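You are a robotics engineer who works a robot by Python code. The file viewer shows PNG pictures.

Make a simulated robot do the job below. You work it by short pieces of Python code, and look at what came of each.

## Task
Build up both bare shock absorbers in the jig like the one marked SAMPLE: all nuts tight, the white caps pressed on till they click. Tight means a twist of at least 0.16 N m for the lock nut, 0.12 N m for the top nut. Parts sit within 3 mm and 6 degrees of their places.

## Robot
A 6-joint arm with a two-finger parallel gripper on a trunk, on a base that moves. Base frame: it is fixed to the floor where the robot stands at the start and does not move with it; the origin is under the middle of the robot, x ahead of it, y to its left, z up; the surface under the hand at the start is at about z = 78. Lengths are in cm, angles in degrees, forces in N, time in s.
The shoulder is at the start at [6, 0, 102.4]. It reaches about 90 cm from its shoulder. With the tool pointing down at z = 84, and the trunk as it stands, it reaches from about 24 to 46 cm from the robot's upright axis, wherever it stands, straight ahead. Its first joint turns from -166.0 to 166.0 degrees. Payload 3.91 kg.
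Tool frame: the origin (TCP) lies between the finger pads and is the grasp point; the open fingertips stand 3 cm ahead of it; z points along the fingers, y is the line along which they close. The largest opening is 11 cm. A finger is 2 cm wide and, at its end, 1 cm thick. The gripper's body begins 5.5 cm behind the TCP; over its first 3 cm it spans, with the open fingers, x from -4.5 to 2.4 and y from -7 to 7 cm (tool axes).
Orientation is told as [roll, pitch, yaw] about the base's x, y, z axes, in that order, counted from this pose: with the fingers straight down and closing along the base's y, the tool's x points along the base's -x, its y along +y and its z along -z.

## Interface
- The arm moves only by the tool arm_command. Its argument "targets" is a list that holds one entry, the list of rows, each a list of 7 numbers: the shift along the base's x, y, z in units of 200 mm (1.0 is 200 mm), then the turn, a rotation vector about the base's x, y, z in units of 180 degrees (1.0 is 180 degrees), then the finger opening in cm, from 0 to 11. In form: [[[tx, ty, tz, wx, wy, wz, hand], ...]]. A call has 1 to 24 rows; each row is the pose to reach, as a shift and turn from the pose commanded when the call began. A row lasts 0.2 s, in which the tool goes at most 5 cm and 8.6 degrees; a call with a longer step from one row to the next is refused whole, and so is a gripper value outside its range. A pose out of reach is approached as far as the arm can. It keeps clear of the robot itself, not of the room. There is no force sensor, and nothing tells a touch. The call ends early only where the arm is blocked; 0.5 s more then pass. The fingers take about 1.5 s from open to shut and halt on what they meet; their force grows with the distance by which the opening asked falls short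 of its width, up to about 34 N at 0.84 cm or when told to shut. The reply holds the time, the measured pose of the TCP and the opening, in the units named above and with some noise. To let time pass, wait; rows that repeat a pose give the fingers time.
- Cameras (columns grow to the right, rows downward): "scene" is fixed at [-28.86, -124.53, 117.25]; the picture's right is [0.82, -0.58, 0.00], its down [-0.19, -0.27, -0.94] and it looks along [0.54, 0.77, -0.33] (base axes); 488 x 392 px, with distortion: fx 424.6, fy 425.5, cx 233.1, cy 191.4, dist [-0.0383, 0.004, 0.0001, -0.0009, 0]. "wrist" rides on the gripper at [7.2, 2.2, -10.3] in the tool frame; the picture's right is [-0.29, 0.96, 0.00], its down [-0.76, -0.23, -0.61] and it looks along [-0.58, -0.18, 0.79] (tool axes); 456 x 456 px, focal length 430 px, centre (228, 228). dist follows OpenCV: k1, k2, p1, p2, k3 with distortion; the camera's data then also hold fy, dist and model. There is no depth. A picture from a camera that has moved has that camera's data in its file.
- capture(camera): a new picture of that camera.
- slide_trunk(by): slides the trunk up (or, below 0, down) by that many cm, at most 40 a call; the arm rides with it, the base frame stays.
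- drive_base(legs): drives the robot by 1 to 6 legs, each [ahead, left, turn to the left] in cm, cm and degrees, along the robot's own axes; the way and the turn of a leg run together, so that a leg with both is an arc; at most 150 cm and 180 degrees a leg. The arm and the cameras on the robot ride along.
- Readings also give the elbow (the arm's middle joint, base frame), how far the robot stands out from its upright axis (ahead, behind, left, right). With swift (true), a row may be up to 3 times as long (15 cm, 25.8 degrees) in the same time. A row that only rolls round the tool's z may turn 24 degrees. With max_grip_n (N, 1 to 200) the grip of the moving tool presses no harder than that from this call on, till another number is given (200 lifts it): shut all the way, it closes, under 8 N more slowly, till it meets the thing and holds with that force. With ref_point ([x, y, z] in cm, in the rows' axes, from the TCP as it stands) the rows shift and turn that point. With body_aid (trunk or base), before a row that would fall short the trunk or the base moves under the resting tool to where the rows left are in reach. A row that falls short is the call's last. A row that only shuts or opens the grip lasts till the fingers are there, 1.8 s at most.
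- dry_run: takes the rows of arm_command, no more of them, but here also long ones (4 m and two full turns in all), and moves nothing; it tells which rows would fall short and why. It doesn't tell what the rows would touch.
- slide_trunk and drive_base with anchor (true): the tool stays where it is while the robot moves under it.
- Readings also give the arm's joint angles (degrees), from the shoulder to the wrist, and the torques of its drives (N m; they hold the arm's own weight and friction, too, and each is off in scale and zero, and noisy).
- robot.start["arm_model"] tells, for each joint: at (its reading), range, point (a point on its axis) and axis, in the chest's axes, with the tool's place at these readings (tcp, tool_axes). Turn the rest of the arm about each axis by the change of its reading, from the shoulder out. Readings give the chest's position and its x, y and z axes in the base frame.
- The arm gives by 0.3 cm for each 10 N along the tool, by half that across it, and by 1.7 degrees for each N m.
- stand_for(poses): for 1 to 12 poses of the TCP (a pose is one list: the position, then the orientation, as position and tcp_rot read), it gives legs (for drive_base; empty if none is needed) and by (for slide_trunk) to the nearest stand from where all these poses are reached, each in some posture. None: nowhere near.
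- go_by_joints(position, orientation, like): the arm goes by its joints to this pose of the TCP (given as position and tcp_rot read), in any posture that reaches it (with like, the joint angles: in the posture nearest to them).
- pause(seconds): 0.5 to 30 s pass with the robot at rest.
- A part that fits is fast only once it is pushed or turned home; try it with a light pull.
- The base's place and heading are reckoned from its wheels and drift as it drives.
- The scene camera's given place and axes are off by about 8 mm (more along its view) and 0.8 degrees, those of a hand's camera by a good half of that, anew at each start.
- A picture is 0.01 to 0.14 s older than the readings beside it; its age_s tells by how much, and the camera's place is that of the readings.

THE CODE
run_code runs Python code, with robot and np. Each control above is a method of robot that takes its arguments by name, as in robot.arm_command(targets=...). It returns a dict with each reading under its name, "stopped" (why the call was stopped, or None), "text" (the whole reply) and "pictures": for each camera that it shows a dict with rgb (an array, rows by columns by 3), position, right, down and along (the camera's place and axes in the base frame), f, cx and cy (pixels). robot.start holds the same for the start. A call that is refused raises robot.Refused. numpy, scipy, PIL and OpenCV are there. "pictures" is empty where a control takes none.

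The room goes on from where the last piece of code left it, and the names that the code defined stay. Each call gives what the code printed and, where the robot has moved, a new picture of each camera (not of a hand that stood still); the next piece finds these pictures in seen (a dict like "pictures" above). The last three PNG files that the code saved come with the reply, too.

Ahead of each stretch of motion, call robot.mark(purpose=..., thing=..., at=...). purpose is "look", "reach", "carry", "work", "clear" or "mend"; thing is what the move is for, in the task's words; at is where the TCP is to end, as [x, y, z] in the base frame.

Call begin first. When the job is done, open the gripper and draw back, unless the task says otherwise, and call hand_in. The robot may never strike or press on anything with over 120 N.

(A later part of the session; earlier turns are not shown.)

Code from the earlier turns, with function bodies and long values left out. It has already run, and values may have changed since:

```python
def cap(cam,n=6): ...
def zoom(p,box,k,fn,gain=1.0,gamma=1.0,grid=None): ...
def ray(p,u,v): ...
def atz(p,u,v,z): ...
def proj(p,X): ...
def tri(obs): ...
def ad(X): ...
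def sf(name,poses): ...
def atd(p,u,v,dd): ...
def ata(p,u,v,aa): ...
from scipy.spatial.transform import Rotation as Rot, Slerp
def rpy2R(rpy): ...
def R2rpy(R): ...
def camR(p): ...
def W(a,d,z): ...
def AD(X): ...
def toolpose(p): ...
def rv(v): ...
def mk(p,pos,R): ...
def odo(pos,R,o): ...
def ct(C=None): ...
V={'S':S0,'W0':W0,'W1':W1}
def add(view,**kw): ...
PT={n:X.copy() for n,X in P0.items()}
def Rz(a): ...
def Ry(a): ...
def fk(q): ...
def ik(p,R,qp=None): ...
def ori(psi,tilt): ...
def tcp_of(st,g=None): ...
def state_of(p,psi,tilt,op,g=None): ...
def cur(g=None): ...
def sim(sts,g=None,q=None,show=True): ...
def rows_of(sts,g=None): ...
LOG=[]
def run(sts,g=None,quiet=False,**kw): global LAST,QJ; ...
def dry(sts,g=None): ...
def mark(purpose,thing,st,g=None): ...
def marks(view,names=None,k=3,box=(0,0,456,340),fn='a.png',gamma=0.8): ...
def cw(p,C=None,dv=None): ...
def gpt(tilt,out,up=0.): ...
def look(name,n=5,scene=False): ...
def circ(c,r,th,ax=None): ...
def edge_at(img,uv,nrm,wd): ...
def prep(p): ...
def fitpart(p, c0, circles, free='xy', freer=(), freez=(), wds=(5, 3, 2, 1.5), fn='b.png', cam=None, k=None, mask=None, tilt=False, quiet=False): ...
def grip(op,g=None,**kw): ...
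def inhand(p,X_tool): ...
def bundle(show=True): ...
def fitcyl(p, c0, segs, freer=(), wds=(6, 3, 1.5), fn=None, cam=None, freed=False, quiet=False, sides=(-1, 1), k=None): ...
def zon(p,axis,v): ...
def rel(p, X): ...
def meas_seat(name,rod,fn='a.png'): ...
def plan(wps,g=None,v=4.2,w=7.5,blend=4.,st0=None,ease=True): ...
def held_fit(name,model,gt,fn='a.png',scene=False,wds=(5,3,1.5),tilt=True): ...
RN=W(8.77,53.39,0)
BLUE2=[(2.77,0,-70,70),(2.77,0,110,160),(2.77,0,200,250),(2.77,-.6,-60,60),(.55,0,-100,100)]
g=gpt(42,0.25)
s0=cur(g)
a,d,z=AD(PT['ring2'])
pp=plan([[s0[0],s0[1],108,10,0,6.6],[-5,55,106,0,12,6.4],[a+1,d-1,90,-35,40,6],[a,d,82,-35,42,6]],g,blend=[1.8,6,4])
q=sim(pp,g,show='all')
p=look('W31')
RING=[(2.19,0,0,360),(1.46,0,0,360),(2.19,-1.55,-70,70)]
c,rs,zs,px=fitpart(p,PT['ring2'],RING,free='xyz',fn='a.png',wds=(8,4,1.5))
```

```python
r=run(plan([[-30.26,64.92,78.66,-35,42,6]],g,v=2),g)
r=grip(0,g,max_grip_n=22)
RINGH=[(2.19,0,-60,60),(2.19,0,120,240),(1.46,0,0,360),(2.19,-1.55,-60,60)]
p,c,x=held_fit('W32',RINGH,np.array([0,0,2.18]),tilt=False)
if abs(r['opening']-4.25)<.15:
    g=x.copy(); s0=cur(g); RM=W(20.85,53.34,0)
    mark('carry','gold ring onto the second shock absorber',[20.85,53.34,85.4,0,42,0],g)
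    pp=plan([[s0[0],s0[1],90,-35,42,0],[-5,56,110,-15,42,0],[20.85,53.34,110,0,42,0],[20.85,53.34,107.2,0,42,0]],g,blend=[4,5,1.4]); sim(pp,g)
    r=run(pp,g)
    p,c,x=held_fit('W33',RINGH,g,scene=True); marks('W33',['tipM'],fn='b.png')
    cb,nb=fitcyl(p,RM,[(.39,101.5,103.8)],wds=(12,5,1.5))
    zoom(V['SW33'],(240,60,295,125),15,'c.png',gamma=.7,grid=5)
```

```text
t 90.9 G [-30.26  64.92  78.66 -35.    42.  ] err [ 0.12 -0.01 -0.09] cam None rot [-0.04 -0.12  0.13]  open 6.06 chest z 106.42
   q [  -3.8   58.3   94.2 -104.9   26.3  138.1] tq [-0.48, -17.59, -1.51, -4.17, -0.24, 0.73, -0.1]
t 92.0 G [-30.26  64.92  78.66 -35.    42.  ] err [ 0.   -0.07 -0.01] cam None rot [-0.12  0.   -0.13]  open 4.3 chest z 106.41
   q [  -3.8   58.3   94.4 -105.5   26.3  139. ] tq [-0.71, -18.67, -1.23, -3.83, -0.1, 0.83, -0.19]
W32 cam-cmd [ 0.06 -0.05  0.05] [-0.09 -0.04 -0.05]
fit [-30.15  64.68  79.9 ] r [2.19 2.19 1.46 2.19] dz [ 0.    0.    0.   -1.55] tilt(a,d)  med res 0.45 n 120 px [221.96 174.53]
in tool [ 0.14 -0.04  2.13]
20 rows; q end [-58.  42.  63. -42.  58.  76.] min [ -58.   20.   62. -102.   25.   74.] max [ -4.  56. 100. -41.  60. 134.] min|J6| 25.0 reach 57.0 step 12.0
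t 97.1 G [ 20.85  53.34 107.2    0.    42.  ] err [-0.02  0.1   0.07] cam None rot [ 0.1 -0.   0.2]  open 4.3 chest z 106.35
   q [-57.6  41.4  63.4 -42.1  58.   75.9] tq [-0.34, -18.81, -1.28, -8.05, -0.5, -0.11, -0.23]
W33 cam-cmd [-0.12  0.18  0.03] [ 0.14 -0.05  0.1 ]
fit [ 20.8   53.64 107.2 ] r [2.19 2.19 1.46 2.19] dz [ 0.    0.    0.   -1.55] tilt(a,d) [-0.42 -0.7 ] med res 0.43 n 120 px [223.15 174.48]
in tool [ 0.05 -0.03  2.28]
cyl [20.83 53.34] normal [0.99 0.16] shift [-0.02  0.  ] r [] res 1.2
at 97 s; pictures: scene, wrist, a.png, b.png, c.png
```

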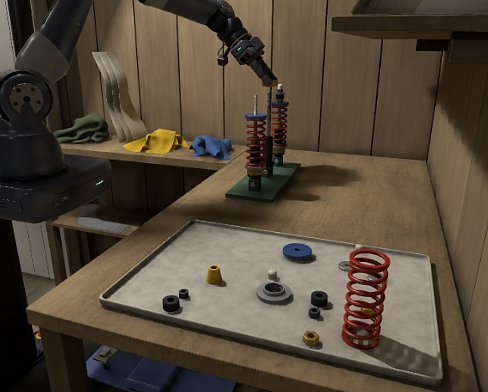

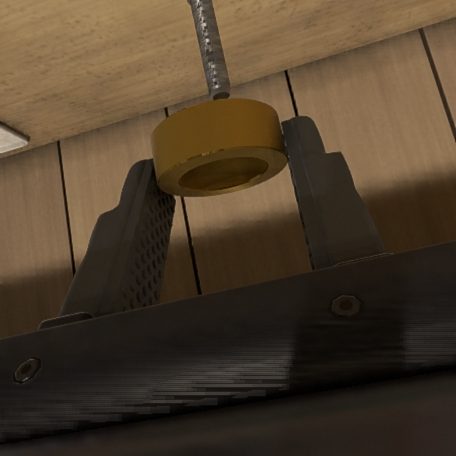

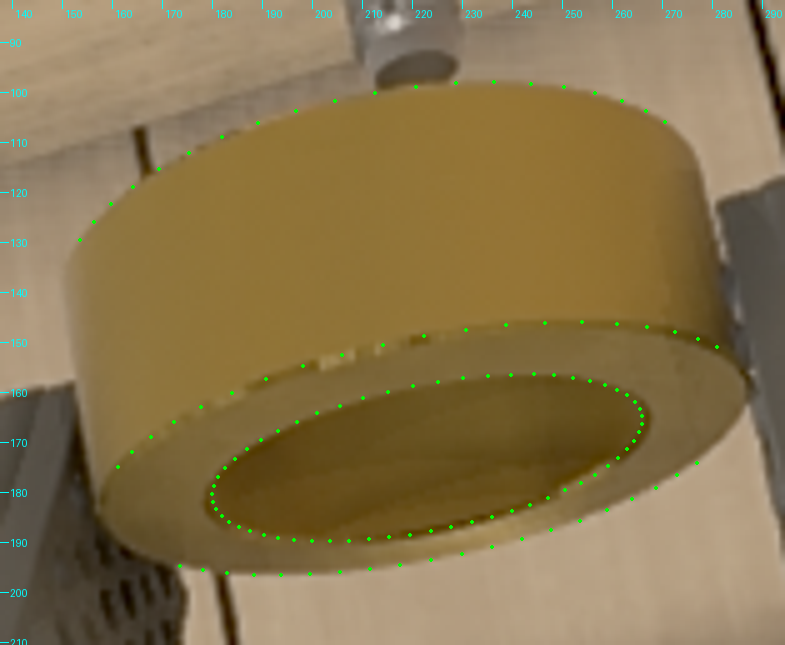

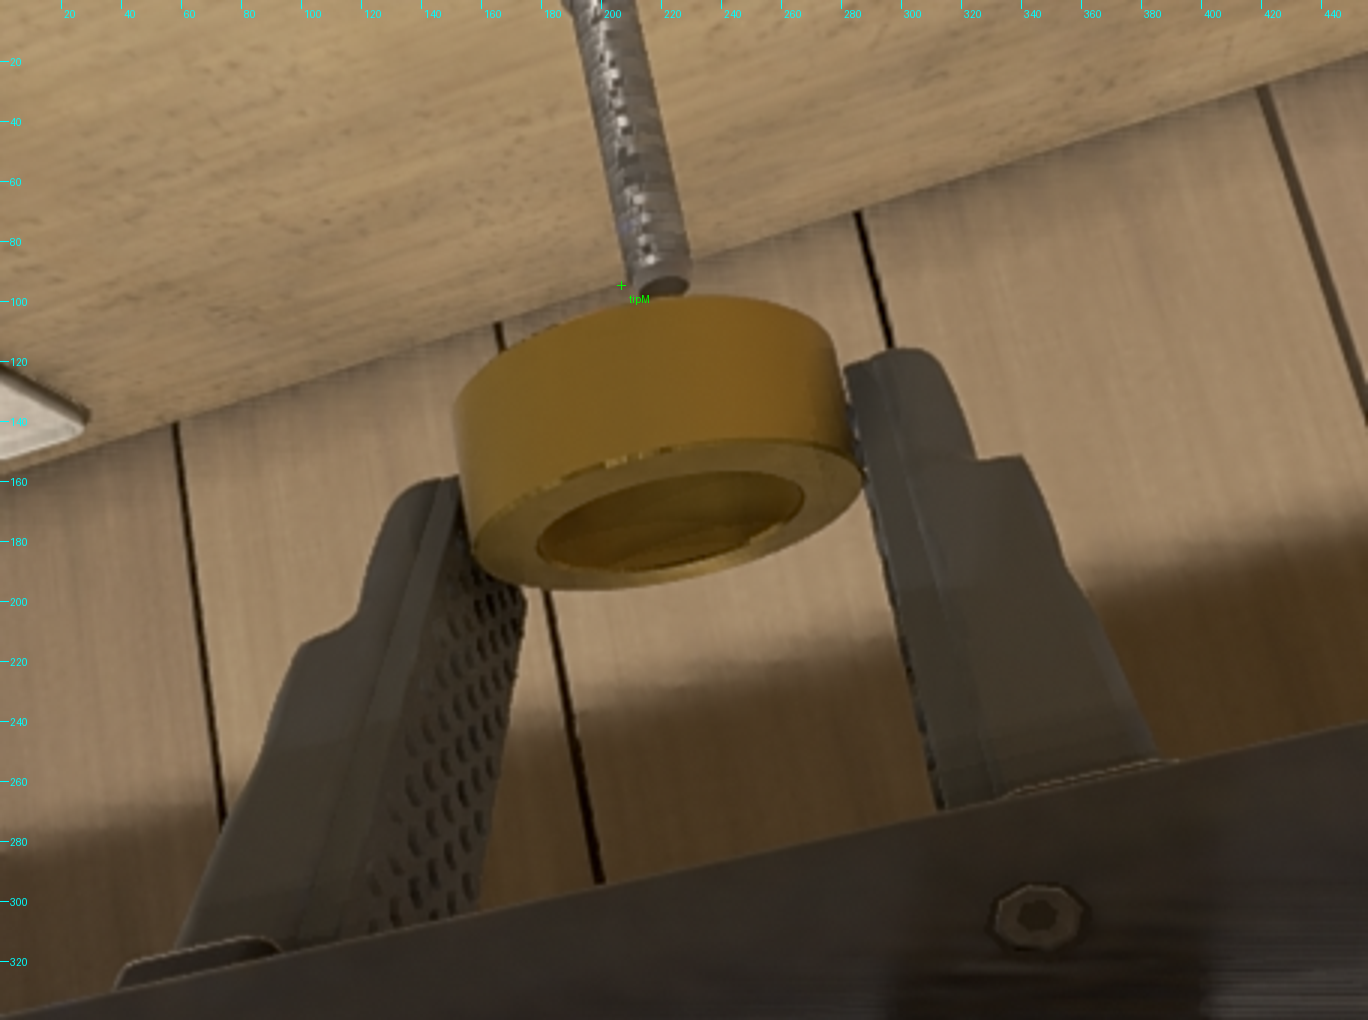

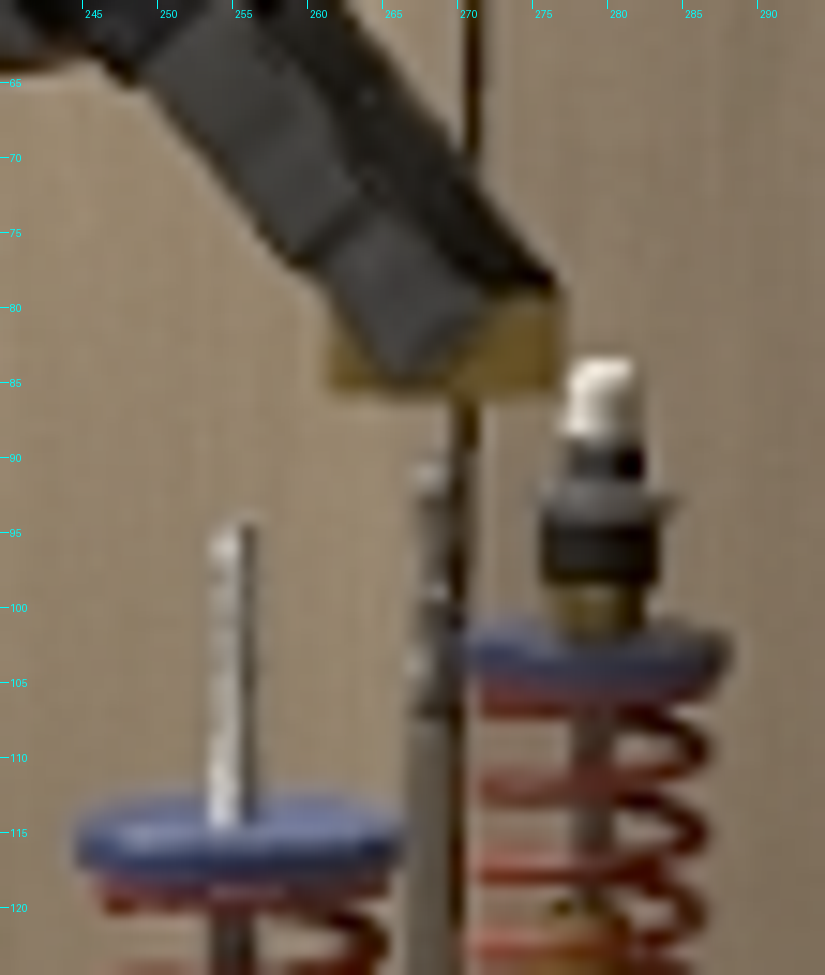

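```python
add('W33',tipM=(220.7,95.6)); add('W31',ring2=px)
bundle(['tipN','tipM','bodyM'])
RM=PT['tipM'].copy(); g=np.array([.1,-.03,2.2]); a,d,_=AD(RM)
pp=plan([[a,d,106,0,42,0],[a,d,93.5,0,42,0]],g,v=3.2,blend=.5); sim(pp,g)
r=run(pp,g)
RINGR=[(2.19,0,-60,60),(2.19,0,120,150),(2.19,0,210,240),(1.46,0,-130,130),(2.19,-1.55,-60,60)]
p,c,x=held_fit('W34',RINGR,g,scene=True,tilt=False); t_,R_=p['tool']
cb,nb=fitcyl(p,RM,[(1.385,87.8,90.4),(.49,c[2]+1,c[2]+3)],freed=True,wds=(8,4,1.5),fn='b.png')
print('rod - part',AD(cb-c)[:2],'rod - nominal',AD(cb-t_-R_@g)[:2])
```

```text
cost 47.8 {'m': array([-0.13,  0.05,  0.01, -0.13,  0.11,  0.16]), 's': array([-0.07,  0.43, -0.93, -0.04, -0.49, -0.14]), 'o': array([ 0.44, -0.46,  0.43])} sd m [0.03 0.03 0.05 0.09 0.09 0.1 ]
bodyM [21.28 53.33 91.24] [0.08 0.12 0.11]
tipM [ 21.28  53.33 104.48] [0.07 0.11 0.07]
tipN [  8.78  53.35 104.47] [0.05 0.07 0.07]
dv {'W26': array([-0.06,  0.04,  0.03]), 'W31': array([0.01, 0.01, 0.01]), 'W33': array([-0.02, -0.03, -0.06])}
[('W1', 'springA', [0.3, 1.7]), ('W21', 'springA', [0.3, -1.4]), ('F', (1, 3.24, 3), [-1.2, -0.2]), ('F', (-1, -3.01, 3), [1.4, 0.5])]
8 rows; q end [-58.  53.  70. -52.  46.  92.] min [-58.  43.  63. -52.  46.  77.] max [-58.  53.  70. -43.  57.  92.] min|J6| 46.0 reach 56.4 step 3.0
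t 99.0 G [21.28 53.33 93.5   0.   42.  ] err [-0.12  0.05 -0.02] cam None rot [ 0.1  -0.07  0.13]  open 4.3 chest z 106.34
   q [-58.   52.4  69.9 -52.2  46.3  92.5] tq [-1.06, -20.14, -1.32, -7.1, -0.43, 0.11, -0.19]
W34 cam-cmd [ 0.02 -0.2   0.08] [ 0.13 -0.18  0.26]
fit [21.28 53.19 93.56] r [2.19 2.19 2.19 1.46 2.19] dz [ 0.    0.    0.    0.   -1.55] tilt(a,d)  med res 0.32 n 99 px [223.58 174.52]
in tool [0.12 0.01 2.13]
cyl [21.34 53.19] normal [0.99 0.16] shift [ 0.03 -0.15] r [] res 0.14
rod - part [0.06 0.  ] rod - nominal [ 0.1  -0.06]
at 99 s; pictures: scene, wrist, a.png, b.png
```

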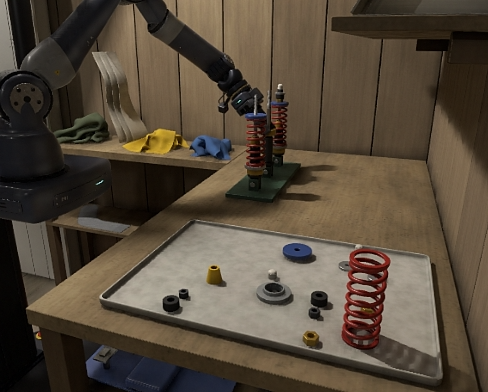

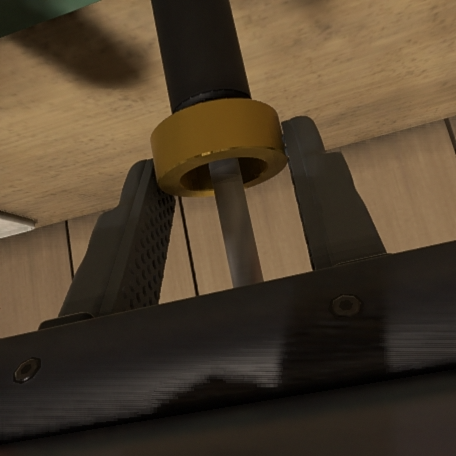

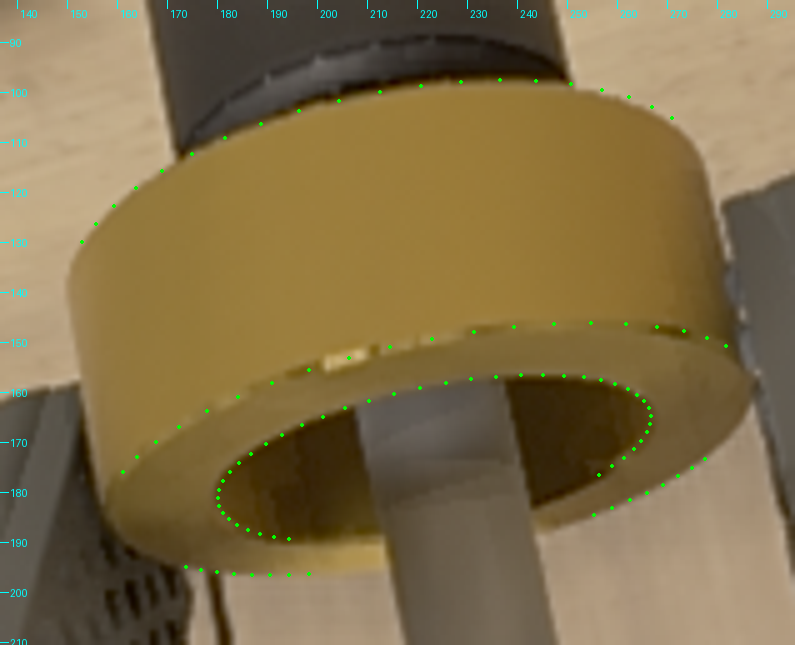

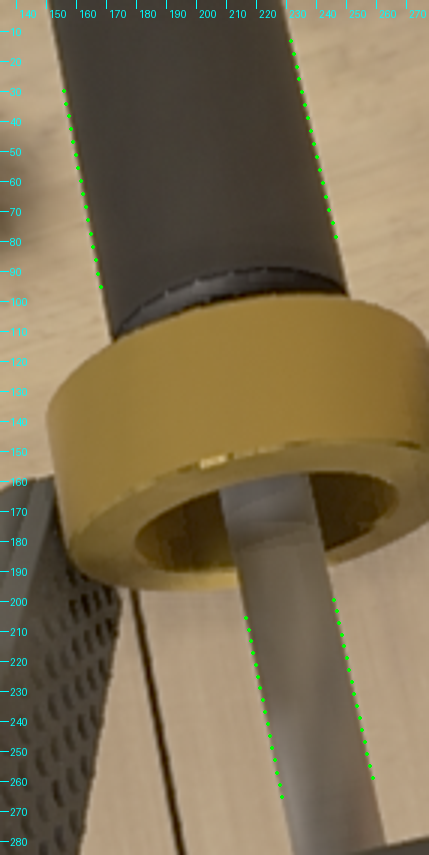

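```python
x0=x.copy()
r=run([[21.36,53.31,z_,0,42,0] for z_ in (93.25,92.8,92.3,91.8)],g)
p,c,x=held_fit('W35',RINGR,g,tilt=False); t_,R_=p['tool']
cb,nb=fitcyl(p,RM,[(1.385,87,89.3),(.49,c[2]+1.2,c[2]+3)],freed=True,wds=(8,4,1.5)); print('rod - part',AD(cb-c)[:2])
if np.linalg.norm(x-x0)<.2 and LOG[-1]['e'][2]<.2:
    r=run(plan([[21.36,53.31,85.65,0,42,0]],g,v=2.2),g); p=look('W36'); t_,R_=p['tool']; cr=t_+R_@g; print(AD(cr))
    fitpart(p,[cr[0],cr[1],83.87],[(2.02,0,-65,65),(2.0,-.74,-65,65)],free='z',fn='a.png',wds=(4,2,1.5))
```

```text
t 100.1 G [21.36 53.31 91.8   0.   42.  ] err [-0.16 -0.05 -0.17] cam None rot [ 0.1  -0.07  0.13]  open 4.3 chest z 106.34
   q [-58.   54.1  70.1 -53.7  45.2  94.6] tq [-0.8, -20.72, -1.56, -6.78, -0.46, 0.15, -0.14]
W35 cam-cmd [-0.06 -0.06 -0.07] [ 0.03 -0.22  0.27]
fit [21.27 53.24 91.69] r [2.19 2.19 2.19 1.46 2.19] dz [ 0.    0.    0.    0.   -1.55] tilt(a,d)  med res 0.41 n 99 px [223.22 174.46]
in tool [ 0.1  -0.01  2.18]
cyl [21.31 53.2 ] normal [0.99 0.16] shift [ 0.01 -0.13] r [] res 0.16
rod - part [ 0.05 -0.04]
t 101.5 G [21.36 53.31 85.65  0.   42.  ] err [ 0.12  0.1  -0.05] cam None rot [ 0.1  -0.07  0.03]  open 4.3 chest z 106.35
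   q [-58.1  61.   69.6 -59.2  41.7 102.3] tq [-0.92, -20.93, -1.48, -6.84, -0.51, 0.2, -0.09]
W36 cam-cmd [ 0.02 -0.   -0.09] [ 0.14 -0.28  0.24]
[21.43 53.35 85.58]
fit [21.43 53.35 83.94] r [2.02 2.  ] dz [ 0.   -0.74] tilt(a,d)  med res 0.77 n 42 px [213.46 129.52]
at 101 s; pictures: scene, wrist, a.png
```

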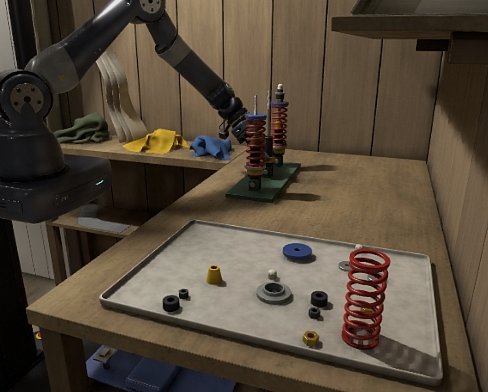

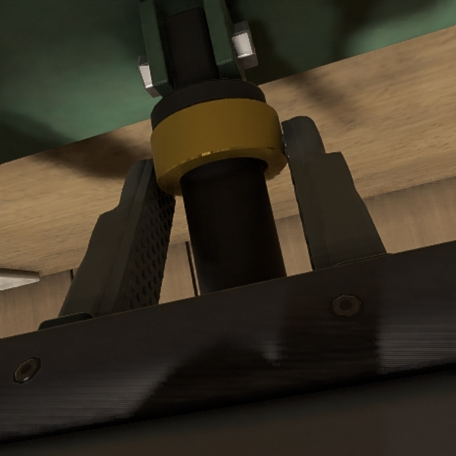

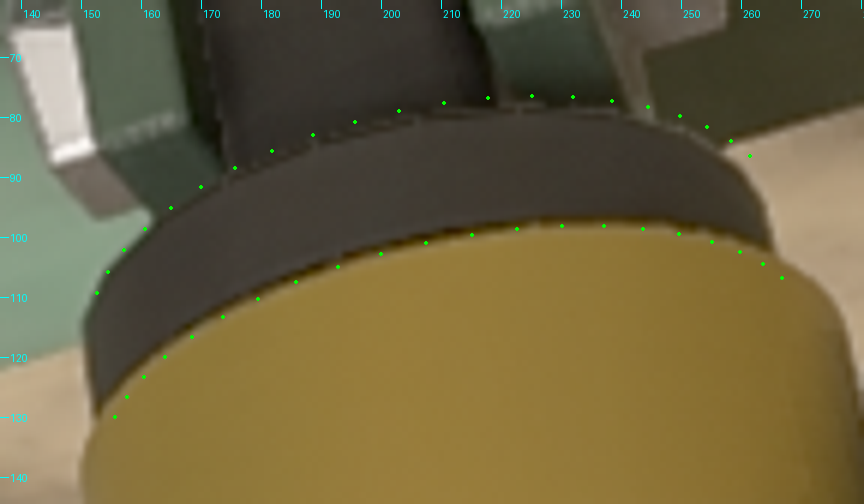

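```python
mark('clear','gold ring',[21.3,46,88,0,42,6.2],g)
r=grip(6.0,g,quiet=True)
g=gpt(42,0.1); a,d,z=AD(PT['seat1'])
mark('reach','grey spring seat for the second shock absorber',[a,d,78.5,-42,42,6.6],g)
pp=plan([[21.3,45.5,87,0,42,6.2],[-2,45.5,90,-6,42,6.6],[a+3,d-3,88,-42,42,6.6],[a,d,81.8,-42,42,6.6]],g,blend=[2.5,5,4]); q=sim(pp,g); print(pp[:12,:4])
sim(plan([[a,d,78.5,-42,42,6.6]],g,st0=pp[-1]),g,q)
r=run(pp,g)
p=look('W37')
SEAT=[(1.48,0,0,360),(2.75,-.63,0,360),(2.75,-1.35,-70,70)]
c,rs,zs,px=fitpart(p,PT['seat1'],SEAT,free='xyz',fn='a.png',wds=(8,4,1.5)); print(rel(p,c))
```

```text
22 rows; q end [  4.  60.  78. -75.  26. 105.] min [-65.  33.  72. -90.  26. 103.] max [  4.  60. 117. -60.  44. 131.] min|J6| 26.0 reach 53.3 step 8.0
[[ 21.37  51.74  84.96   0.  ]
 [ 21.34  48.65  85.97   0.  ]
 [ 19.67  45.59  87.18  -0.42]
 [ 15.64  45.5   87.73  -1.46]
 [ 11.59  45.5   88.25  -2.5 ]
 [  7.55  45.5   88.77  -3.54]
 [  3.5   45.5   89.29  -4.58]
 [ -0.54  45.89  89.71  -6.08]
 [ -4.36  47.35  89.81  -8.8 ]
 [ -7.76  49.65  89.64 -12.4 ]
 [-11.09  52.05  89.44 -16.11]
 [-14.42  54.45  89.23 -19.8 ]]
1 rows; q end [  4.  65.  76. -82.  25. 112.] min [  4.  65.  76. -82.  25. 112.] max [  4.  65.  76. -82.  25. 112.] min|J6| 25.0 reach 51.3 step 7.0
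t 107.5 G [-37.39  71.84  81.8  -42.    42.  ] err [-0.05 -0.02 -0.12] cam None rot [ 0.17 -0.04  0.27]  open 6.62 chest z 106.4
   q [  3.6  60.5  77.9 -75.9  25.8 105.4] tq [-0.91, -20.41, -1.42, -5.58, -0.21, 0.37, -0.12]
W37 cam-cmd [ 0.07 -0.17 -0.27] [ 0.26 -0.18  0.38]
fit [-37.27  71.74  79.78] r [1.48 2.75 2.75] dz [ 0.   -0.63 -1.35] tilt(a,d)  med res 0.43 n 137 px [208.12  90.87]
[-37.27  71.84  79.98]
at 108 s; pictures: scene, wrist, a.png
```

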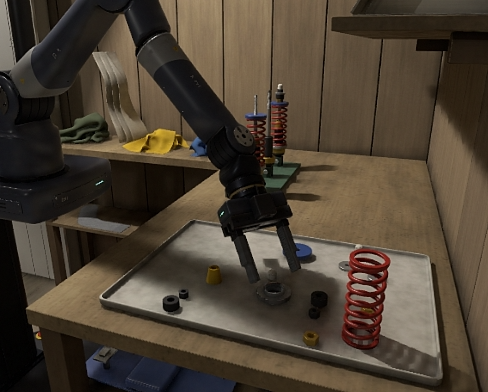

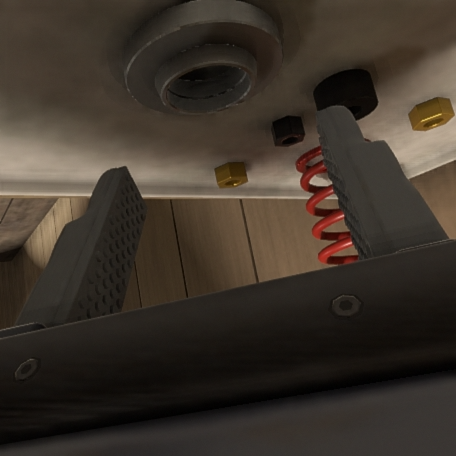

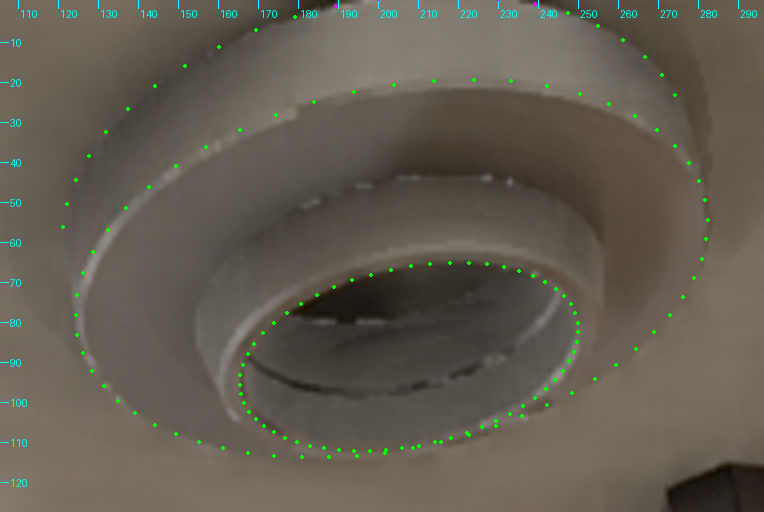

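```python
r=run(plan([[-37.34,71.95,78.6,-42,42,6.6]],g,v=2),g)
r=grip(0,g,max_grip_n=22)
SEATH=[(1.48,0,0,360),(2.74,-.63,-70,70),(2.74,-1.35,-70,70),(1.7,0,-90,90)]
p,c,x=held_fit('W38',SEATH,np.array([.17,0,2.2]),tilt=False)
```

```text
t 108.7 G [-37.34  71.95  78.6  -42.    42.  ] err [ 0.14  0.01 -0.15] cam None rot [0.12 0.01 0.33]  open 6.62 chest z 106.4
   q [  3.5  64.6  76.5 -81.3  25.3 111.6] tq [-0.59, -20.32, -1.5, -5.51, -0.22, 0.37, -0.11]
t 109.8 G [-37.34  71.95  78.6  -42.    42.  ] err [ 0.11  0.   -0.14] cam None rot [0.2  0.08 0.03]  open 5.34 chest z 106.39
   q [  3.5  64.6  76.5 -81.4  25.3 111.9] tq [-0.93, -20.13, -1.53, -5.37, -0.27, 0.47, -0.2]
W38 cam-cmd [-0.   -0.07 -0.12] [ 0.1  -0.05  0.17]
fit [-37.27  71.94  79.77] r [1.48 2.74 2.74 1.7 ] dz [ 0.   -0.63 -1.35  0.  ] tilt(a,d)  med res 0.49 n 136 px [224.96 176.54]
in tool [0.05 0.03 2.11]
at 110 s; pictures: scene, wrist, a.png
```

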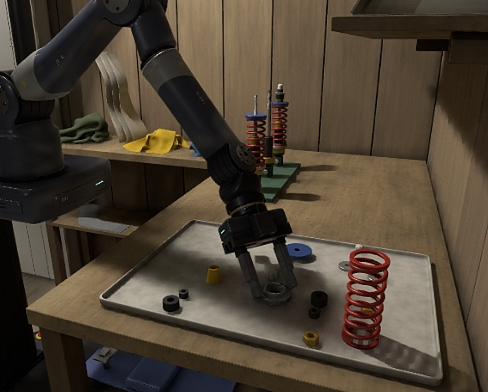

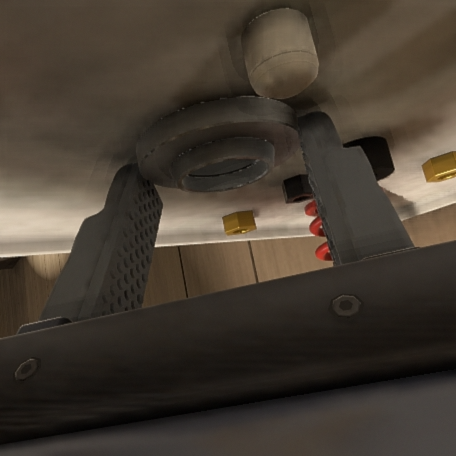

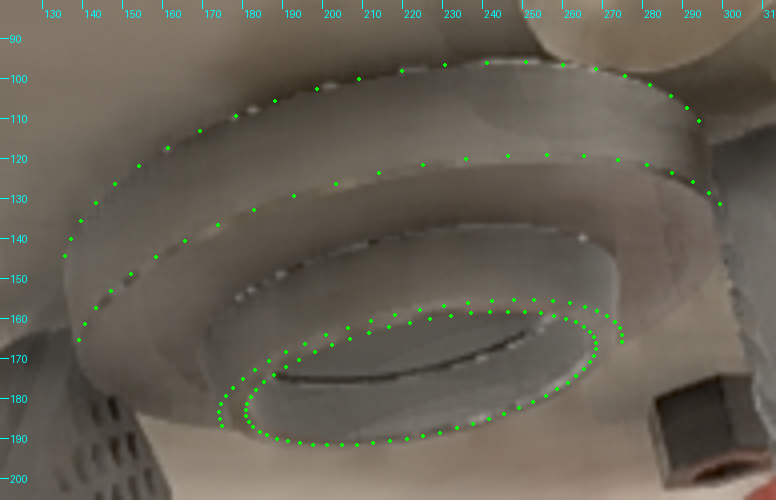

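```python
g=np.array([.04,.01,2.14]); s0=cur(g); RM=W(21.32,53.28,0)
mark('carry','grey spring seat onto the second shock absorber',[21.32,53.3,86.8,0,42,0],g)
pp=plan([[s0[0],s0[1],88,-42,42,0],[-6,57,109.5,-15,42,0],[21.32,53.32,109.5,0,42,0],[21.32,53.32,93.2,0,42,0]],g,blend=[4,5,1.8]); sim(pp,g); print(len(pp),pp[-9:,:3])
def run2(pp,g,**kw):
    # split long paths where the hand is slow anyway
    if len(pp)<=24: return run(pp,g,**kw)
    raise ValueError(len(pp))
pa=plan([[s0[0],s0[1],88,-42,42,0],[-6,57,109.5,-15,42,0],[21.32,53.32,109.5,0,42,0],[21.32,53.32,107,0,42,0]],g,blend=[4,5,1.2]); print(len(pa))
r=run(pa,g)
p,c,x=held_fit('W39',SEATH,g)
cb,nb=fitcyl(p,RM,[(.39,101.5,103.8)],wds=(10,4,1.5)); print((cb-c)@nb)
if abs((cb-c)@nb)<.5 and np.linalg.norm(x-g)<.25:
    r=run(plan([[21.32,53.32,93.2,0,42,0]],g,v=3.2),g)
    meas_seat('W40',RM)
```

```text
25 rows; q end [-58.  53.  70. -53.  46.  93.] min [-58.  21.  62. -78.  26.  75.] max [  4.  62.  96. -41.  60. 108.] min|J6| 26.0 reach 57.1 step 7.0
25 [[ 13.2   54.41 109.5 ]
 [ 17.34  53.86 109.5 ]
 [ 21.15  53.34 108.64]
 [ 21.32  53.32 104.54]
 [ 21.32  53.32 100.42]
 [ 21.32  53.32  97.12]
 [ 21.32  53.32  94.85]
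 [ 21.32  53.32  93.61]
 [ 21.32  53.32  93.2 ]]
22
t 115.1 G [ 21.32  53.32 107.     0.    42.  ] err [-0.08  0.01 -0.06] cam None rot [ 0.   -0.15 -0.23]  open 5.34 chest z 106.42
   q [-57.9  42.1  62.9 -42.3  58.3  76.5] tq [-0.49, -19.25, -1.41, -8.21, -0.5, -0.13, -0.16]
W39 cam-cmd [-0.1  -0.03 -0.19] [-0.01 -0.18 -0.  ]
fit [ 21.24  53.32 106.9 ] r [1.48 2.74 2.74 1.7 ] dz [ 0.   -0.63 -1.35  0.  ] tilt(a,d) [ 0.49 -0.65] med res 0.65 n 136 px [225.13 176.97]
in tool [0.02 0.03 2.13]
cyl [21.27 53.27] normal [0.99 0.16] shift [-0.05  0.  ] r [] res 0.1
0.01612446504410304
t 117.1 G [21.32 53.32 93.2   0.   42.  ] err [ 0.07 -0.03 -0.1 ] cam None rot [-0.   -0.15  0.07]  open 5.34 chest z 106.42
   q [-58.1  53.   69.5 -52.5  46.3  93. ] tq [-0.62, -19.84, -1.32, -7.41, -0.44, 0.15, -0.18]
W40 cam-cmd [ 0.12 -0.13 -0.16] [-0.06 -0.32  0.05]
fit [21.46 53.13 93.17] r [1.48 2.74 2.74 1.7 ] dz [ 0.   -0.63 -1.35  0.  ] tilt(a,d) [ 1.13 -0.59] med res 0.69 n 119 px [225.45 177.97]
in tool [0.06 0.05 1.99]
cyl [21.3  53.18] normal [0.99 0.17] shift [-0.04 -0.1 ] r [] res 0.11
rod - part [-0.16  0.05] rod - nominal [-0.11 -0.06]
at 117 s; pictures: scene, wrist, a.png
```

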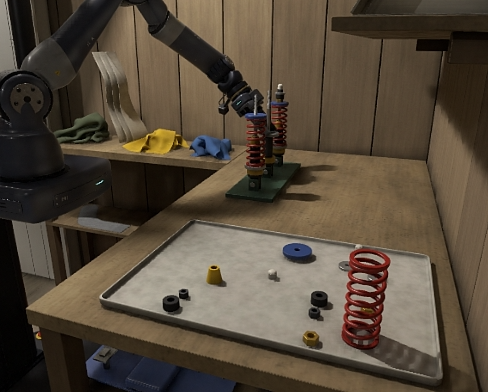

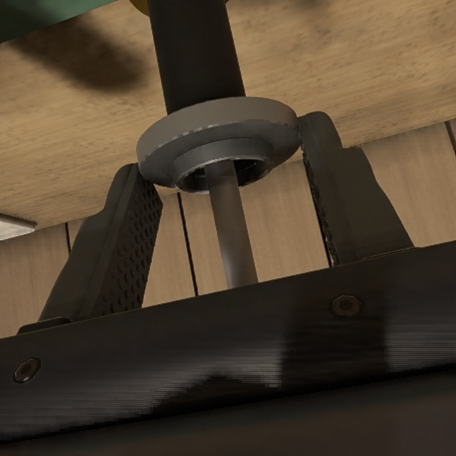

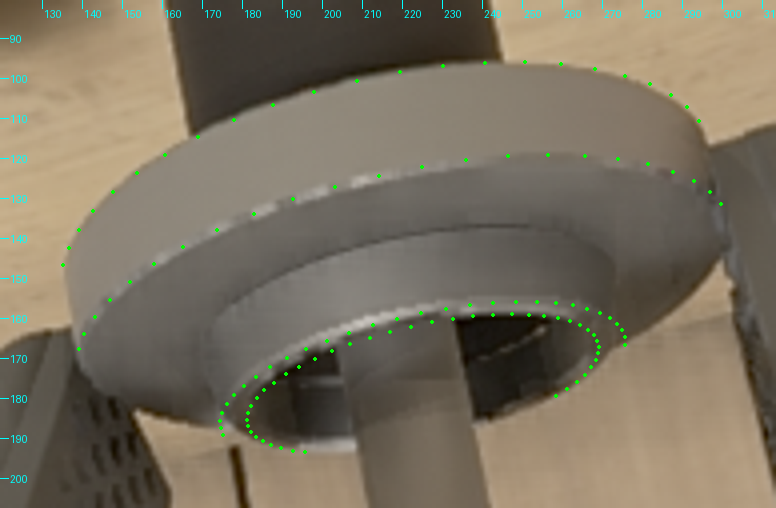

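```python
r=run([[21.2,53.29,z_,0,42,0] for z_ in (92.95,92.5,92.0,91.5)],g)
c,cb=meas_seat('W41',RM)
t_,R_=V['W41']['tool']; dev=np.linalg.norm(R_.T@(c-t_)-g); print(dev)
if dev<.25 and LOG[-1]['e'][2]<.2:
    r=run(plan([[21.23,53.29,87.0,0,42,0]],g,v=2.2),g); look('W42')
```

```text
t 118.3 G [21.2  53.29 91.5   0.   42.  ] err [ 0.16 -0.28  0.53] cam None rot [-0.2  -0.15 -0.03]  open 5.34 chest z 106.32
   q [-58.2  54.2  69.9 -53.9  45.5  94.8] tq [0.69, -14.1, -1.26, -5.39, -0.21, -0.15, -0.12]
W41 cam-cmd [ 0.2  -0.09  0.5 ] [-0.27 -0.24  0.15]
fit [21.4  53.   91.91] r [1.48 2.74 2.74 1.7 ] dz [ 0.   -0.63 -1.35  0.  ] tilt(a,d) [-0.55  5.43] med res 0.92 n 105 px [223.67 172.25]
in tool [0.2  0.03 2.15]
cyl [21.35 53.17] normal [0.99 0.16] shift [ 0.01 -0.12] r [] res 0.12
rod - part [-0.05  0.17] rod - nominal [-0.03  0.06]
0.15829697828367886
at 118 s; pictures: scene, wrist, a.png
```

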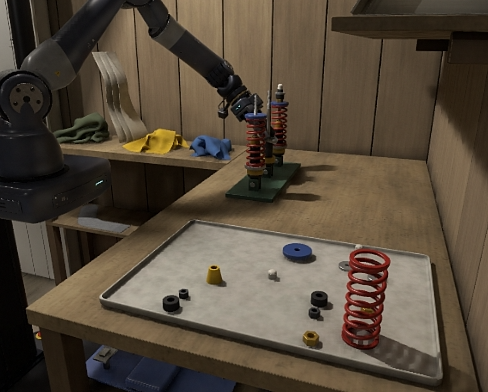

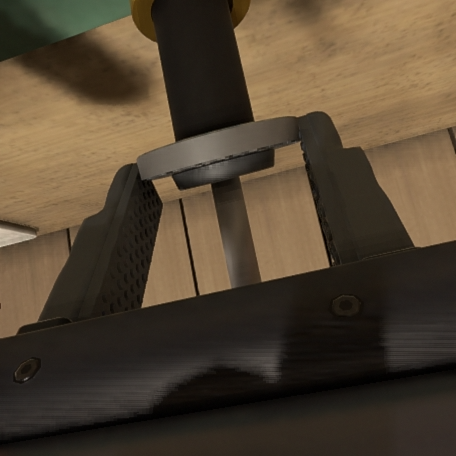

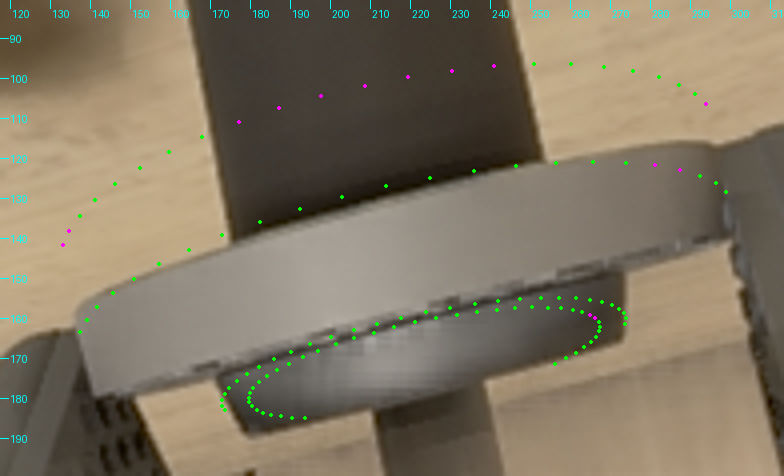

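```python
def fit_tilted(p,c0,ax0,model,**kw):
    # fit in a frame in which the guessed axis is vertical
    ax0=ax0/np.linalg.norm(ax0); v=np.cross(ax0,[0,0,1.]); Q=Rot.from_rotvec(v/max(np.linalg.norm(v),1e-9)*np.arccos(ax0[2])).as_matrix()
    cam=cw(p); cam2=mk(cam,Q@(cam['position']-c0)+c0,Q@camR(cam))
    c,rs,zs,px=fitpart(p,c0,model,cam=cam2,**kw); return Q.T@(c-c0)+c0
p=V['W41']; t_,R_=p['tool']
for tl in (20,23):
    ax=W(0,np.sin(np.radians(tl)),np.cos(np.radians(tl)))
    piv=t_+R_@gpt(42,.15,.35)
    c=fit_tilted(p,piv+ax*.95,ax,[(2.74,-.63,-75,75),(2.74,-1.35,-75,75),(1.68,0,-75,75)],free='xyz',tilt=True,fn='a.png',wds=(5,3,1.5)); print(tl,AD(c),R_.T@(c-t_))
```

```text
fit [21.41 53.33 91.98] r [2.74 2.74 1.68] dz [-0.63 -1.35  0.  ] tilt(a,d) [-0.43 -1.43] med res 0.31 n 75 px [226.78 178.02]
20 [21.41 53.33 92.03] [-0.12  0.04  2.29]
fit [21.4  53.33 91.96] r [2.74 2.74 1.68] dz [-0.63 -1.35  0.  ] tilt(a,d) [-0.41 -4.34] med res 0.33 n 75 px [226.62 177.99]
23 [21.4  53.34 92.02] [-0.13  0.04  2.3 ]
at 118 s; pictures: a.png
```

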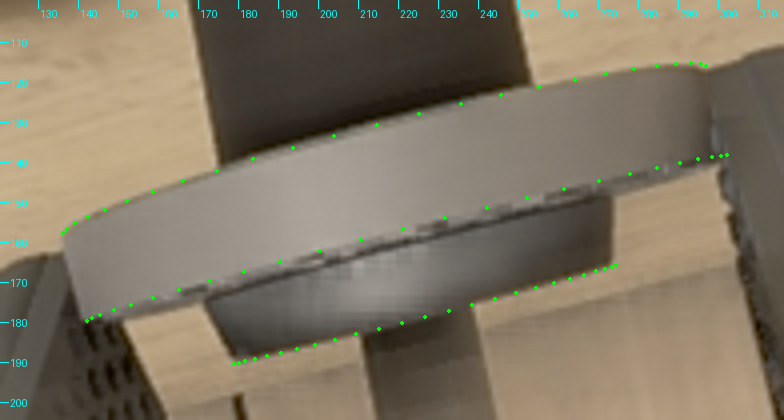

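```python
g=np.array([-.2,.02,2.44]); print(cur(g))
mark('mend','grey spring seat caught on the damper body',[21.3,53.2,93.2,0,60.6,0],g)
pp=plan([[21.28,53.3,93.0,0,44,0],[21.3,53.2,93.2,0,60.6,0]],g,w=6,blend=.4); q=sim(pp,g,show='all'); sim(plan([[21.3,53.2,87,0,60.6,0]],g,st0=pp[-1]),g,q)
r=run(pp,g)
SEATH=[(1.5,0,-120,120),(2.77,-.64,-70,70),(2.77,-1.36,-70,70),(1.7,0,-80,80)]
p,c,x=held_fit('W42',SEATH[1:],g,scene=True)
cb,nb=fitcyl(p,RM,[(1.385,88.5,90.6),(.49,c[2]+1,c[2]+3)],freed=True,wds=(8,4,1.5)); print('rod - part',AD(cb-c)[:2])
zoom(V['SW42'],(220,90,300,170),11,'c.png',gamma=.7,grid=10)
```

```text
[21.21 53.67 91.44  0.   42.    0.  ]
[21.3 53.4 92.8  0.  44.2  0. ] [-59.  53.  71. -57.  46.  98.  53.   3.]
[21.3 53.3 93.   0.  49.   0. ] [-60.  54.  73. -65.  47. 106.  53.   8.]
[21.3 53.2 93.1  0.  54.9  0. ] [-62.  55.  75. -74.  49. 115.  52.   9.]
[21.3 53.2 93.2  0.  58.8  0. ] [-62.  56.  76. -80.  51. 120.  52.   6.]
[21.3 53.2 93.2  0.  60.6  0. ] [-63.  56.  76. -82.  52. 123.  52.   2.]
4 rows; q end [-63.  64.  75. -87.  51. 130.] min [-63.  58.  75. -87.  51. 124.] max [-63.  64.  76. -83.  52. 130.] min|J6| 51.0 reach 52.1 step 3.0
t 119.8 G [21.3 53.2 93.2  0.  60.6] err [ 0.11 -0.05  0.05] cam None rot [-0.    0.25  0.04]  open 5.34 chest z 106.41
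   q [-62.9  56.1  76.1 -82.5  52.  123. ] tq [-0.95, -19.61, -1.51, -5.9, -0.69, 0.81, -0.12]
W42 cam-cmd [ 0.15 -0.12  0.  ] [-0.05  0.12 -0.04]
fit [21.41 52.83 93.15] r [2.77 2.77 1.7 ] dz [-0.64 -1.36  0.  ] tilt(a,d) [-1.74  3.46] med res 0.71 n 72 px [224.39 176.  ]
in tool [ 0.01 -0.    2.23]
cyl [21.37 53.26] normal [0.99 0.16] shift [ 0.05 -0.03] r [] res 0.16
rod - part [-0.04  0.42]
at 120 s; pictures: scene, wrist, a.png, c.png
```

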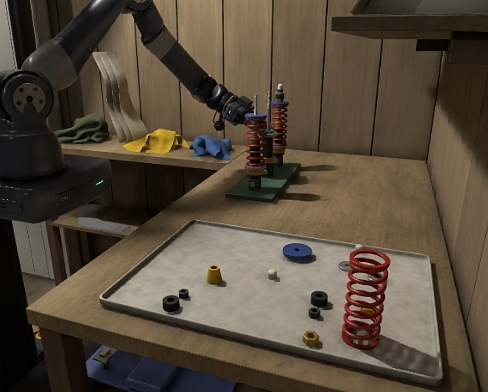

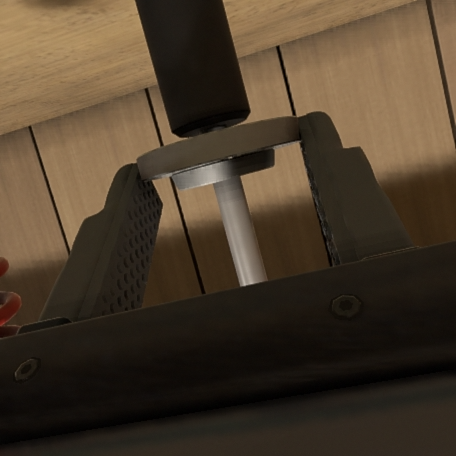

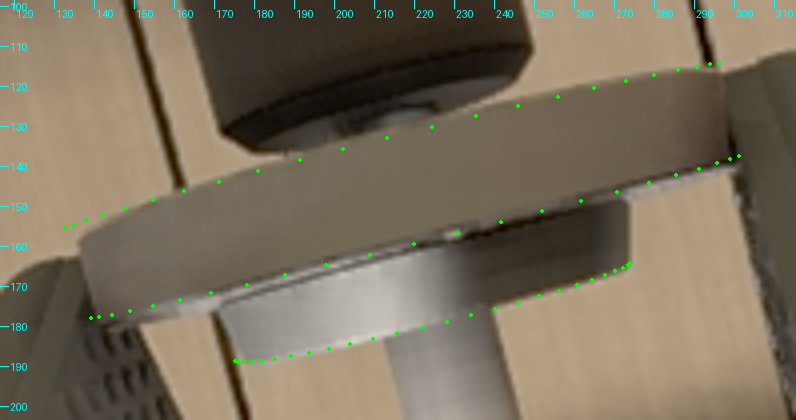

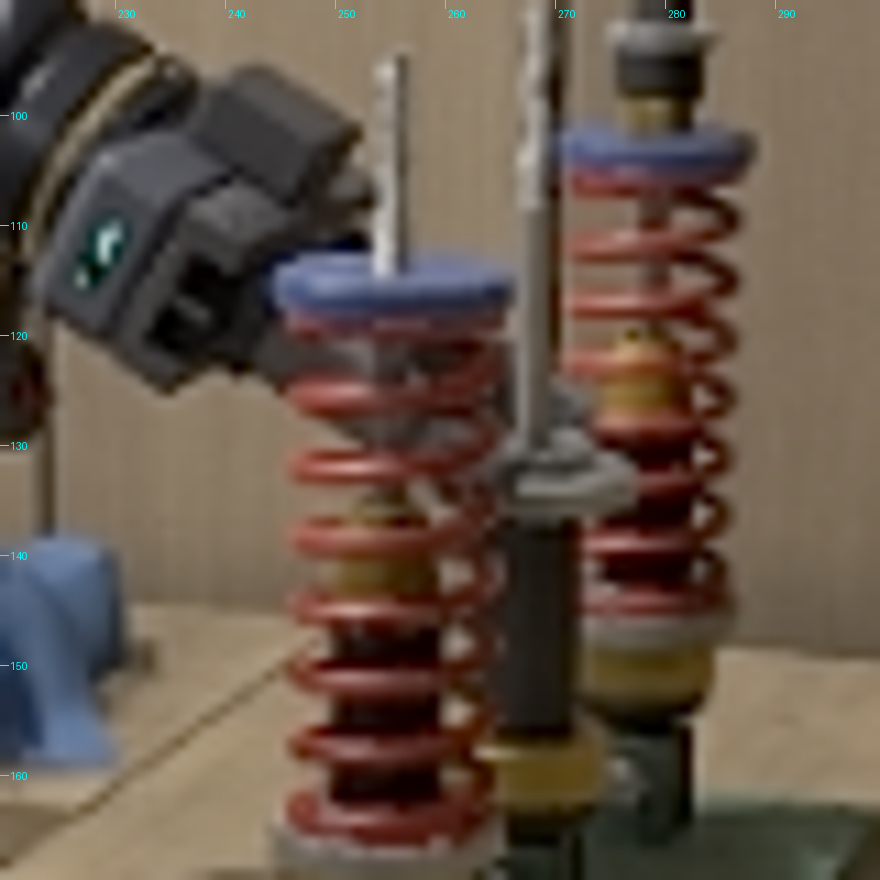

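```python
for nm,rod,gg in [('W13',RN,[.16,0,2.21]),('W14',RN,[.16,0,2.21]),('W12',RN,[.16,0,2.21]),('W40',RM,[.04,.01,2.14]),('W42',RM,[-.2,.02,2.44])]:
    p=V[nm]; t_,R_=p['tool']; c=t_+R_@np.array(gg)
    segs=[(1.385,c[2]-4.5,c[2]-2.6),(.49,c[2]+1,c[2]+3)] if nm!='W14' else [(1.385,c[2]+1,c[2]+3)]
    cb,nb=fitcyl(p,rod,segs,freed=True,wds=(8,4,1.5),quiet=True)
    c1,_=fitcyl(p,c,[(1.7,c[2]-.5,c[2]-.15)],freed=True,wds=(4,2,1.5),quiet=True,fn='a.png')
    c2,_=fitcyl(p,c,[(2.77,c[2]-1.25,c[2]-.8)],freed=True,wds=(4,2,1.5),quiet=True,fn='b.png')
    print(nm,'rod',AD(cb)[:2],'collar-rod',AD(c1-cb)[:2],'flange-rod',AD(c2-cb)[:2],'nominal-rod',AD(c-cb)[:2])
sp=V['SW42']; cs,ns=fitcyl(sp,RM,[(1.385,86,90.5)],wds=(1.5,1),sides=(1,))
for sd in (1,-1):
    fitcyl(sp,RM,[(2.77,91.9,92.4)],wds=(1.5,1),sides=(sd,)); fitcyl(sp,RM,[(2.2,84.3,85.2)],wds=(1.5,1),sides=(sd,)); fitcyl(sp,RM,[(.49,95,99)],wds=(1.5,1),sides=(sd,))
```

```text
W13 rod [ 8.79 53.36] collar-rod [-0.3   0.97] flange-rod [ 0.03 -0.04] nominal-rod [ 0.02 -0.02]
W14 rod [ 8.86 53.49] collar-rod [ 0.16 -0.61] flange-rod [ 0.07 -0.06] nominal-rod [ 0.06 -0.04]
W12 rod [ 8.83 53.34] collar-rod [ 0.19 -0.53] flange-rod [0.08 0.  ] nominal-rod [ 0.07 -0.02]
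W40 rod [21.3  53.17] collar-rod [ 0.21 -0.42] flange-rod [0.08 0.26] nominal-rod [0.11 0.07]
W42 rod [21.37 53.26] collar-rod [ 0.13 -0.76] flange-rod [ 0.04 -0.17] nominal-rod [ 0.06 -0.14]
cyl [21.31 53.24] normal [-0.28 -0.96] shift [0.05 0.  ] r [] res 0.1
cyl [21.37 53.46] normal [-0.28 -0.96] shift [-0.18  0.  ] r [] res 0.11
cyl [21.32 53.27] normal [-0.28 -0.96] shift [0.01 0.  ] r [] res 0.01
cyl [21.32 53.27] normal [-0.28 -0.96] shift [0.01 0.  ] r [] res 0.82
cyl [21.33 53.32] normal [-0.28 -0.96] shift [-0.04  0.  ] r [] res 0.03
cyl [21.49 53.87] normal [-0.28 -0.96] shift [-0.61  0.  ] r [] res 0.12
cyl [21.38 53.47] normal [-0.28 -0.96] shift [-0.2  0. ] r [] res 0.08
at 120 s; pictures: a.png, b.png
```

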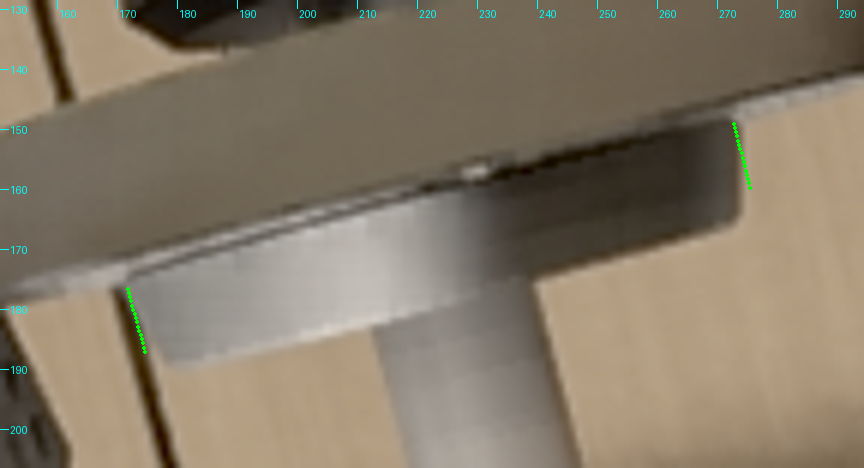

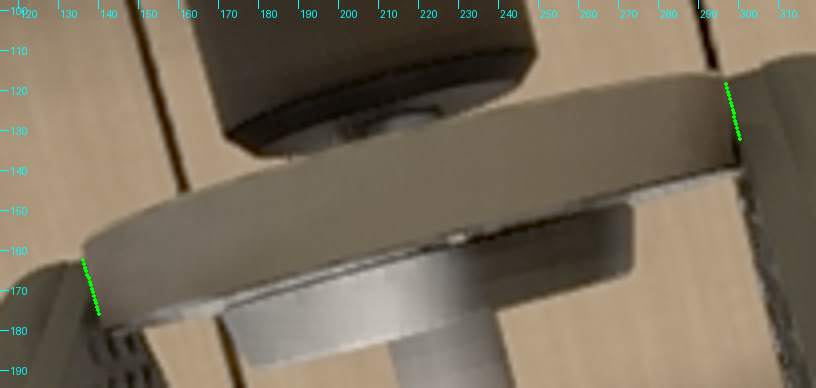

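```python
mark('carry','grey spring seat onto the second shock absorber',[21.27,53.2,86.9,0,60.6,0],g)
r=run([[21.26,53.22,z_,0,60.6,0] for z_ in (92.9,92.5,92.1,91.7)],g)
p=look('W43'); t_,R_=p['tool']; c=t_+R_@g
df=np.abs(p['rgb'][150:190,170:275]-V['W42']['rgb'][150:190,170:275]).mean(); print(df)
zoom(p,(110,70,330,220),5,'a.png',gamma=.7,grid=10)
```

```text
t 120.8 G [21.26 53.22 91.7   0.   60.6 ] err [-0.06 -0.08 -0.03] cam None rot [-0.    0.2  -0.05]  open 5.34 chest z 106.41
   q [-62.8  57.8  76.2 -83.9  51.7 125.2] tq [-0.51, -19.9, -1.43, -5.57, -0.41, 1.0, -0.22]
W43 cam-cmd [ 0.03 -0.09  0.01] [-0.04  0.13  0.08]
4.868888888888889
at 121 s; pictures: scene, wrist, a.png
```

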